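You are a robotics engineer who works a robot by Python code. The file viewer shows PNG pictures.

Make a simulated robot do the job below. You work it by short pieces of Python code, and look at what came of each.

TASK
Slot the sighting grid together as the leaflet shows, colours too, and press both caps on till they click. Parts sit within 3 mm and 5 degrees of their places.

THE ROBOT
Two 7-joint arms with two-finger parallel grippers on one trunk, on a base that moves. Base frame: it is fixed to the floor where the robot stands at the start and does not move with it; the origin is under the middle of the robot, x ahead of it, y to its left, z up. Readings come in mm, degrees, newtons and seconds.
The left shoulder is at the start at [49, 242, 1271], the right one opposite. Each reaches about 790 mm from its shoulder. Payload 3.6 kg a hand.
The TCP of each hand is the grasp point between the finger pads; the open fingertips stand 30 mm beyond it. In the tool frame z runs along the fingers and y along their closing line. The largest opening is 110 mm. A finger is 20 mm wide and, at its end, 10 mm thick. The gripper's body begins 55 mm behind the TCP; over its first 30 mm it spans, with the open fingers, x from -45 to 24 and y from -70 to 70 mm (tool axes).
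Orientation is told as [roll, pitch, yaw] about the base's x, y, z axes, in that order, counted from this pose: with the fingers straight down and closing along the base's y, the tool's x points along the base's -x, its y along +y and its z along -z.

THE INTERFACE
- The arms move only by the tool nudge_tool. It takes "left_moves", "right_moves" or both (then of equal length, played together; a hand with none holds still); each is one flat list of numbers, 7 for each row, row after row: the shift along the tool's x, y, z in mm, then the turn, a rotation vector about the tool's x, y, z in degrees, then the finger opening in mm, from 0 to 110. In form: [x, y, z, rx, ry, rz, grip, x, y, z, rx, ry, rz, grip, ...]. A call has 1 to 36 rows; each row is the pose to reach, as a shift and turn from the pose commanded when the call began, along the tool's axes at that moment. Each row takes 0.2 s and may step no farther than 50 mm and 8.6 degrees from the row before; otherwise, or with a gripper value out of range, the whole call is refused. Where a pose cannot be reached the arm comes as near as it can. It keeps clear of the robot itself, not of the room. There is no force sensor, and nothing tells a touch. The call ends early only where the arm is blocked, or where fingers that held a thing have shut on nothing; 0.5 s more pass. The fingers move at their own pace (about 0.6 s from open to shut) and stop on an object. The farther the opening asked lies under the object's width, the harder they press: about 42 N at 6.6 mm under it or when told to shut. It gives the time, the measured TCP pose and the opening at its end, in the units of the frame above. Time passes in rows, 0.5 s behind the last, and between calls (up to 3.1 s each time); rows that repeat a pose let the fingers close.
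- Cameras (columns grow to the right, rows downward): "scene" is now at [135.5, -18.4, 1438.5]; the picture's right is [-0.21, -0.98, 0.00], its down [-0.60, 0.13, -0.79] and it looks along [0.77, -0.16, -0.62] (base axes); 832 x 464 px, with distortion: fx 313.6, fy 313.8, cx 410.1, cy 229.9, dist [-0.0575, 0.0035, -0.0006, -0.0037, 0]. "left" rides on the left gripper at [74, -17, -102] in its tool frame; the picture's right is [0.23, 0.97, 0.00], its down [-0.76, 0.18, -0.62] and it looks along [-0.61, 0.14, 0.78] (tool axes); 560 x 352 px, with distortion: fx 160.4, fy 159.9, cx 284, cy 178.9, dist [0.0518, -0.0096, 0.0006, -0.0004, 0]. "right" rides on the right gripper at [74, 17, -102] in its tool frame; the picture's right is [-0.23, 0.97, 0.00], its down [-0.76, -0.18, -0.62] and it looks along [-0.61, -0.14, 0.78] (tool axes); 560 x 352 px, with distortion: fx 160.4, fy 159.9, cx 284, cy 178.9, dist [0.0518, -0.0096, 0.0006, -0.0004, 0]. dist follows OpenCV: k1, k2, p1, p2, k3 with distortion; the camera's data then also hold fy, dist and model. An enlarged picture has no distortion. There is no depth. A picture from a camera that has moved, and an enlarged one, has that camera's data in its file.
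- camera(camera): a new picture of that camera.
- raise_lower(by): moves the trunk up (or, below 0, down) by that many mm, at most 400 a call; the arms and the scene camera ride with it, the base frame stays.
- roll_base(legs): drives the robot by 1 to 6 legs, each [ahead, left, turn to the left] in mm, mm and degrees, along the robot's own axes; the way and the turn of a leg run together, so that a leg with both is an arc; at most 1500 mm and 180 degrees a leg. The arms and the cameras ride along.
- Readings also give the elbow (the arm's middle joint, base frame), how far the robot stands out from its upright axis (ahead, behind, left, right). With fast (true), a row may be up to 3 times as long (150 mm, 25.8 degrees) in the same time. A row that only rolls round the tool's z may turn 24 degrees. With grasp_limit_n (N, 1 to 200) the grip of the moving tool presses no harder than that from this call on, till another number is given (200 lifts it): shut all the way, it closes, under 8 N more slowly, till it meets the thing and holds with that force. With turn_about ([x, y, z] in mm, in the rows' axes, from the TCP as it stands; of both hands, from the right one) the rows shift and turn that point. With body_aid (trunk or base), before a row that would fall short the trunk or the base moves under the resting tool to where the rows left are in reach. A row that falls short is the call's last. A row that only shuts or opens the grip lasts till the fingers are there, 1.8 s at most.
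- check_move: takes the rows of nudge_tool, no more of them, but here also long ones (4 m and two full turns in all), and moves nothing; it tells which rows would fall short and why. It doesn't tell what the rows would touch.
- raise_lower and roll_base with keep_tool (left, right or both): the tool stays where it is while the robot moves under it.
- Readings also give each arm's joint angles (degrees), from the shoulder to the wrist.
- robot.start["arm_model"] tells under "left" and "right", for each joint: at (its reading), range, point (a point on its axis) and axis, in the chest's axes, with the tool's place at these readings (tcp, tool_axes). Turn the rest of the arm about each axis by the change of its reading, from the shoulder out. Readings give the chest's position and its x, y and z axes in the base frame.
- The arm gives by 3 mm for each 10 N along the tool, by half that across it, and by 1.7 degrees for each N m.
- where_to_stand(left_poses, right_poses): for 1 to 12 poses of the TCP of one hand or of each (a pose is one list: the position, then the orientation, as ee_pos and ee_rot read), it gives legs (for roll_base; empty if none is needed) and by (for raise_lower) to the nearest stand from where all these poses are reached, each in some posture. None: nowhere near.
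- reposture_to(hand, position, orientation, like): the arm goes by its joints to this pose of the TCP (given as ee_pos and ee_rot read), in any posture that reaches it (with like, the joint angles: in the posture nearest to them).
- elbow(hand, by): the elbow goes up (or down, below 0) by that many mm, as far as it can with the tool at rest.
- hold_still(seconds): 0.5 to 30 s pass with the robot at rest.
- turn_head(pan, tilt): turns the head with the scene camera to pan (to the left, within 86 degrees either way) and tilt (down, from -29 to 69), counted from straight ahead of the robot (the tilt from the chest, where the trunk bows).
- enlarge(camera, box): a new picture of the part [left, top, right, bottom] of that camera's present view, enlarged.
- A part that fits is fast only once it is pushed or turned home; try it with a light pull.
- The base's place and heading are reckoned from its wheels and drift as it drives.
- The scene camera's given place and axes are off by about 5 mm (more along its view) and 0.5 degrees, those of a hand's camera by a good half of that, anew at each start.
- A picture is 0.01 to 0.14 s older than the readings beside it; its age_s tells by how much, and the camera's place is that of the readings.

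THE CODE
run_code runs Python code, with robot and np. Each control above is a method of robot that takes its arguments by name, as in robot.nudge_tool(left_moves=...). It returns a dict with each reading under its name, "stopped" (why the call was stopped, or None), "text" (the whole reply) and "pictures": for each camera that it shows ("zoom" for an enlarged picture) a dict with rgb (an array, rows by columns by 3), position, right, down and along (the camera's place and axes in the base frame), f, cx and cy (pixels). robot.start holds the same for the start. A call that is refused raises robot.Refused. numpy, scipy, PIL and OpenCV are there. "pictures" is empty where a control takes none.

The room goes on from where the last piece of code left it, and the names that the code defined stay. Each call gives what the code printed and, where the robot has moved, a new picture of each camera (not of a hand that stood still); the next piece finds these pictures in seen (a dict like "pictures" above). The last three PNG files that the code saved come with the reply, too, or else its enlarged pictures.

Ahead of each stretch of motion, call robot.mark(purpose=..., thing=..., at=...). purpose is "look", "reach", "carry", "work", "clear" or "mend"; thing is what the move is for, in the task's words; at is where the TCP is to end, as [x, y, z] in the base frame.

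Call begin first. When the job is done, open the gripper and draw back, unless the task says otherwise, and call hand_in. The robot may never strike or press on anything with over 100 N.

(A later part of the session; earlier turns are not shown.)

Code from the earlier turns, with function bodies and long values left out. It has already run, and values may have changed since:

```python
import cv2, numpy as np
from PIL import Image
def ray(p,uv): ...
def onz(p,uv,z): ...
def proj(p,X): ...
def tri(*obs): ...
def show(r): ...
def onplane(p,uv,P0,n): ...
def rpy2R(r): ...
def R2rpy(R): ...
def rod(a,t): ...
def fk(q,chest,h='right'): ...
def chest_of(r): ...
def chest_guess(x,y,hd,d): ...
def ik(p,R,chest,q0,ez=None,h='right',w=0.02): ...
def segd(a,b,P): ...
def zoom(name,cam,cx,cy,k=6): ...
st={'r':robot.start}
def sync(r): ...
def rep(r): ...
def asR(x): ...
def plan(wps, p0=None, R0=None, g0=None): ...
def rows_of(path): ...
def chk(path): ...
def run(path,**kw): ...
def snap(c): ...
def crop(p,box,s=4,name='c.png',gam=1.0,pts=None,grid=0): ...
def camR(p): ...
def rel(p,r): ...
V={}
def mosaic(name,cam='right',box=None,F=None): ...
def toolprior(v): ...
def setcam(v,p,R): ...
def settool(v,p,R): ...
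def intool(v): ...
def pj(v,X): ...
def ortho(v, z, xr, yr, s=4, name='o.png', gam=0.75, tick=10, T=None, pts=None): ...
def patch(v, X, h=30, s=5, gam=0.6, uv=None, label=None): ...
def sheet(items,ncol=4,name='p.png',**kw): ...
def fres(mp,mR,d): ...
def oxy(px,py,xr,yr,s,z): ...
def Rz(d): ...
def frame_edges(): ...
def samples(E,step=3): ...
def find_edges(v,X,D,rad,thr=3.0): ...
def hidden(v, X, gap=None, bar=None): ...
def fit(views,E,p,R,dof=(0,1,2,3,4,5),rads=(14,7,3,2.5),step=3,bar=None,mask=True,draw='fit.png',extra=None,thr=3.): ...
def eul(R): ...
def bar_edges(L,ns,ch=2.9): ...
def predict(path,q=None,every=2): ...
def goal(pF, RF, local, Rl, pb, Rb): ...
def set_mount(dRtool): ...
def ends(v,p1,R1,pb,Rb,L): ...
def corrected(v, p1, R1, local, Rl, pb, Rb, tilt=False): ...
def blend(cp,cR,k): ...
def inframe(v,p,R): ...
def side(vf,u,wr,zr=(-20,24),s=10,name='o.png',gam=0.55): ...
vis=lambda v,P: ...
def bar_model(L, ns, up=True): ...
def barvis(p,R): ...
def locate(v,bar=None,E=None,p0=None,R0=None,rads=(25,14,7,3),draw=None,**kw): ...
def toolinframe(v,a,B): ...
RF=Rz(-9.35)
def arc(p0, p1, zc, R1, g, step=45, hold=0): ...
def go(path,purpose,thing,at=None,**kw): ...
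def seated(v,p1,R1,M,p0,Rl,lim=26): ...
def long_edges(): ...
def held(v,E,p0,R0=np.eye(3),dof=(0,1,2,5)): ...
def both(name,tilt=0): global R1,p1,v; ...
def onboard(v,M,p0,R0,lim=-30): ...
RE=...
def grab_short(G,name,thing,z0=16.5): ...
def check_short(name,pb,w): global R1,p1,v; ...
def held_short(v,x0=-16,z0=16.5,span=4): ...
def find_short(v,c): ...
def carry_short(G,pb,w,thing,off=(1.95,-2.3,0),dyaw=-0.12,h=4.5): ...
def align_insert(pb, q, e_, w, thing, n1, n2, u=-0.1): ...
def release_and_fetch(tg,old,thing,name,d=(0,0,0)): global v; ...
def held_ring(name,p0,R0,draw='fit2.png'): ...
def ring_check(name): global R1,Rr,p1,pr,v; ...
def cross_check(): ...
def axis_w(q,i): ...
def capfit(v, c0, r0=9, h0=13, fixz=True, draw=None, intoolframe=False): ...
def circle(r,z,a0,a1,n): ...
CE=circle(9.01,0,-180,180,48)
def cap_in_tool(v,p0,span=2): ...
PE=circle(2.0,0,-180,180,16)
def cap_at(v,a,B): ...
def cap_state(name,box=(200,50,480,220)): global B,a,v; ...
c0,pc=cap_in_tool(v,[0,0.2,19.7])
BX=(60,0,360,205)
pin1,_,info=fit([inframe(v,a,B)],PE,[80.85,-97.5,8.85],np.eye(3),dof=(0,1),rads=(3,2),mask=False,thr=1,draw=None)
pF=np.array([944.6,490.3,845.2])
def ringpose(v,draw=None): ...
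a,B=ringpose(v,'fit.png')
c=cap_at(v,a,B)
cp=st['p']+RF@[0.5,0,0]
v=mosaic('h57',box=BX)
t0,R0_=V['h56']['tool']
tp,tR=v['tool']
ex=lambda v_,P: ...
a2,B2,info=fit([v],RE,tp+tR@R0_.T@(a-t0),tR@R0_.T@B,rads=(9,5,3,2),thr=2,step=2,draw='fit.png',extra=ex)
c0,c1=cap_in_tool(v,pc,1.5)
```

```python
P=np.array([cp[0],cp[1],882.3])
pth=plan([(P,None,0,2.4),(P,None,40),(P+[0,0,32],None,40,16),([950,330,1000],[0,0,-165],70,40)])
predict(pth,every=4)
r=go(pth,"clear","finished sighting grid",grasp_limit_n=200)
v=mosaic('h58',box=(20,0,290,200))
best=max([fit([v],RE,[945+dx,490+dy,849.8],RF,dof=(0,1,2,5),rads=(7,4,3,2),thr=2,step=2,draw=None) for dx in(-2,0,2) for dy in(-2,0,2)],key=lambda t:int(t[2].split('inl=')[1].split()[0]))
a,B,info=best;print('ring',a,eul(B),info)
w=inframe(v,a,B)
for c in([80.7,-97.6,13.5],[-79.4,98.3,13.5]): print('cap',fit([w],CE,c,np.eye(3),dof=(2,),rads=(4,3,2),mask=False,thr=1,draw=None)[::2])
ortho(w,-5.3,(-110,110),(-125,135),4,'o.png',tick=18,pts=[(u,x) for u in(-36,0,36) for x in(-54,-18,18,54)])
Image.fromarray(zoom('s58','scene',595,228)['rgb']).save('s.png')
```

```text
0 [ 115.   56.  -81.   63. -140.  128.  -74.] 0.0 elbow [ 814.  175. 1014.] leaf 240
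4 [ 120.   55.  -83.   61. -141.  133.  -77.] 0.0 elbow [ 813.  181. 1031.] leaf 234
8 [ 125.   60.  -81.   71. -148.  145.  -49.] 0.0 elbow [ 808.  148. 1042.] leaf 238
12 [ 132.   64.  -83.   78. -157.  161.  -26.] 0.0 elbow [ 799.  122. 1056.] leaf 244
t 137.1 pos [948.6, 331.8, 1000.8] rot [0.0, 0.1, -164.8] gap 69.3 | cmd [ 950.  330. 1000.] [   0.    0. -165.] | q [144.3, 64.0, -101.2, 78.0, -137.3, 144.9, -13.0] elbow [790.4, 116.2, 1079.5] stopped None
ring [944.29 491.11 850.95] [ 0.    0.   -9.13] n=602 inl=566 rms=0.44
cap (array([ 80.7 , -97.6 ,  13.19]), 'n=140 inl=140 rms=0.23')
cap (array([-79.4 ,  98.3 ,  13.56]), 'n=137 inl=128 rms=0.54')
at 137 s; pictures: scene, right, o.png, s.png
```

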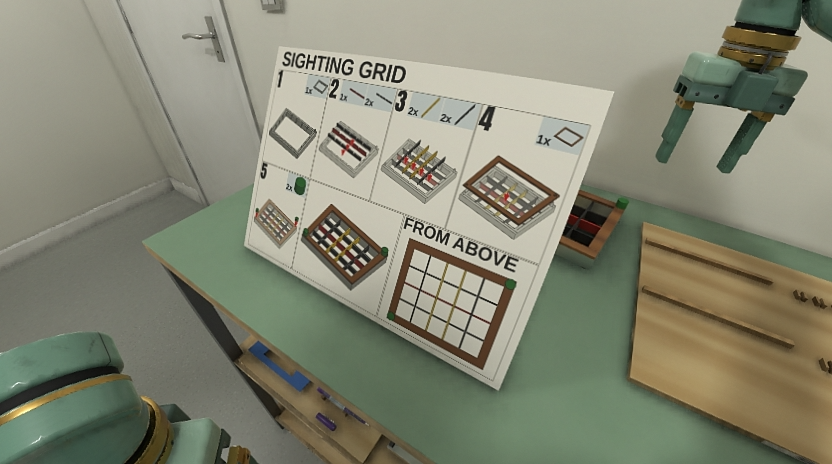

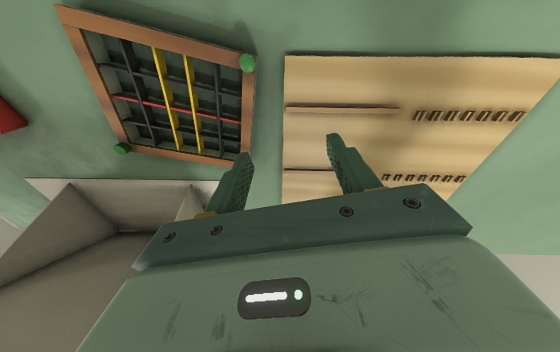

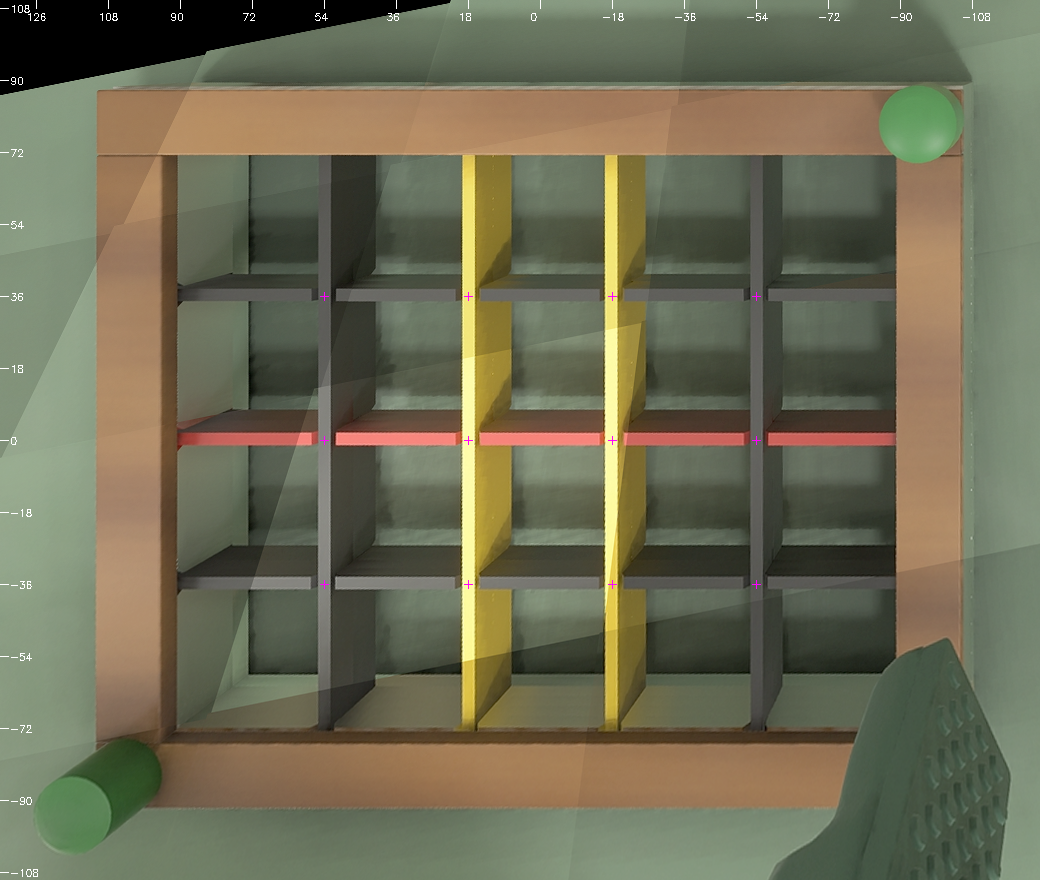

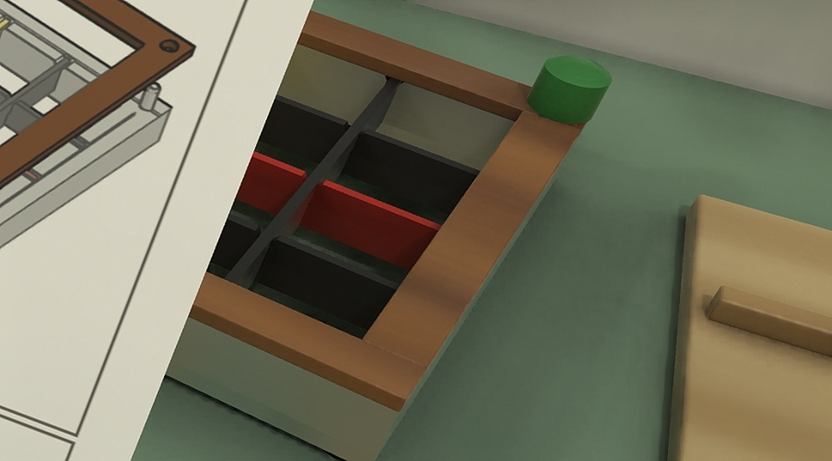

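Request:
hand_in()

```text
Handed in.
```

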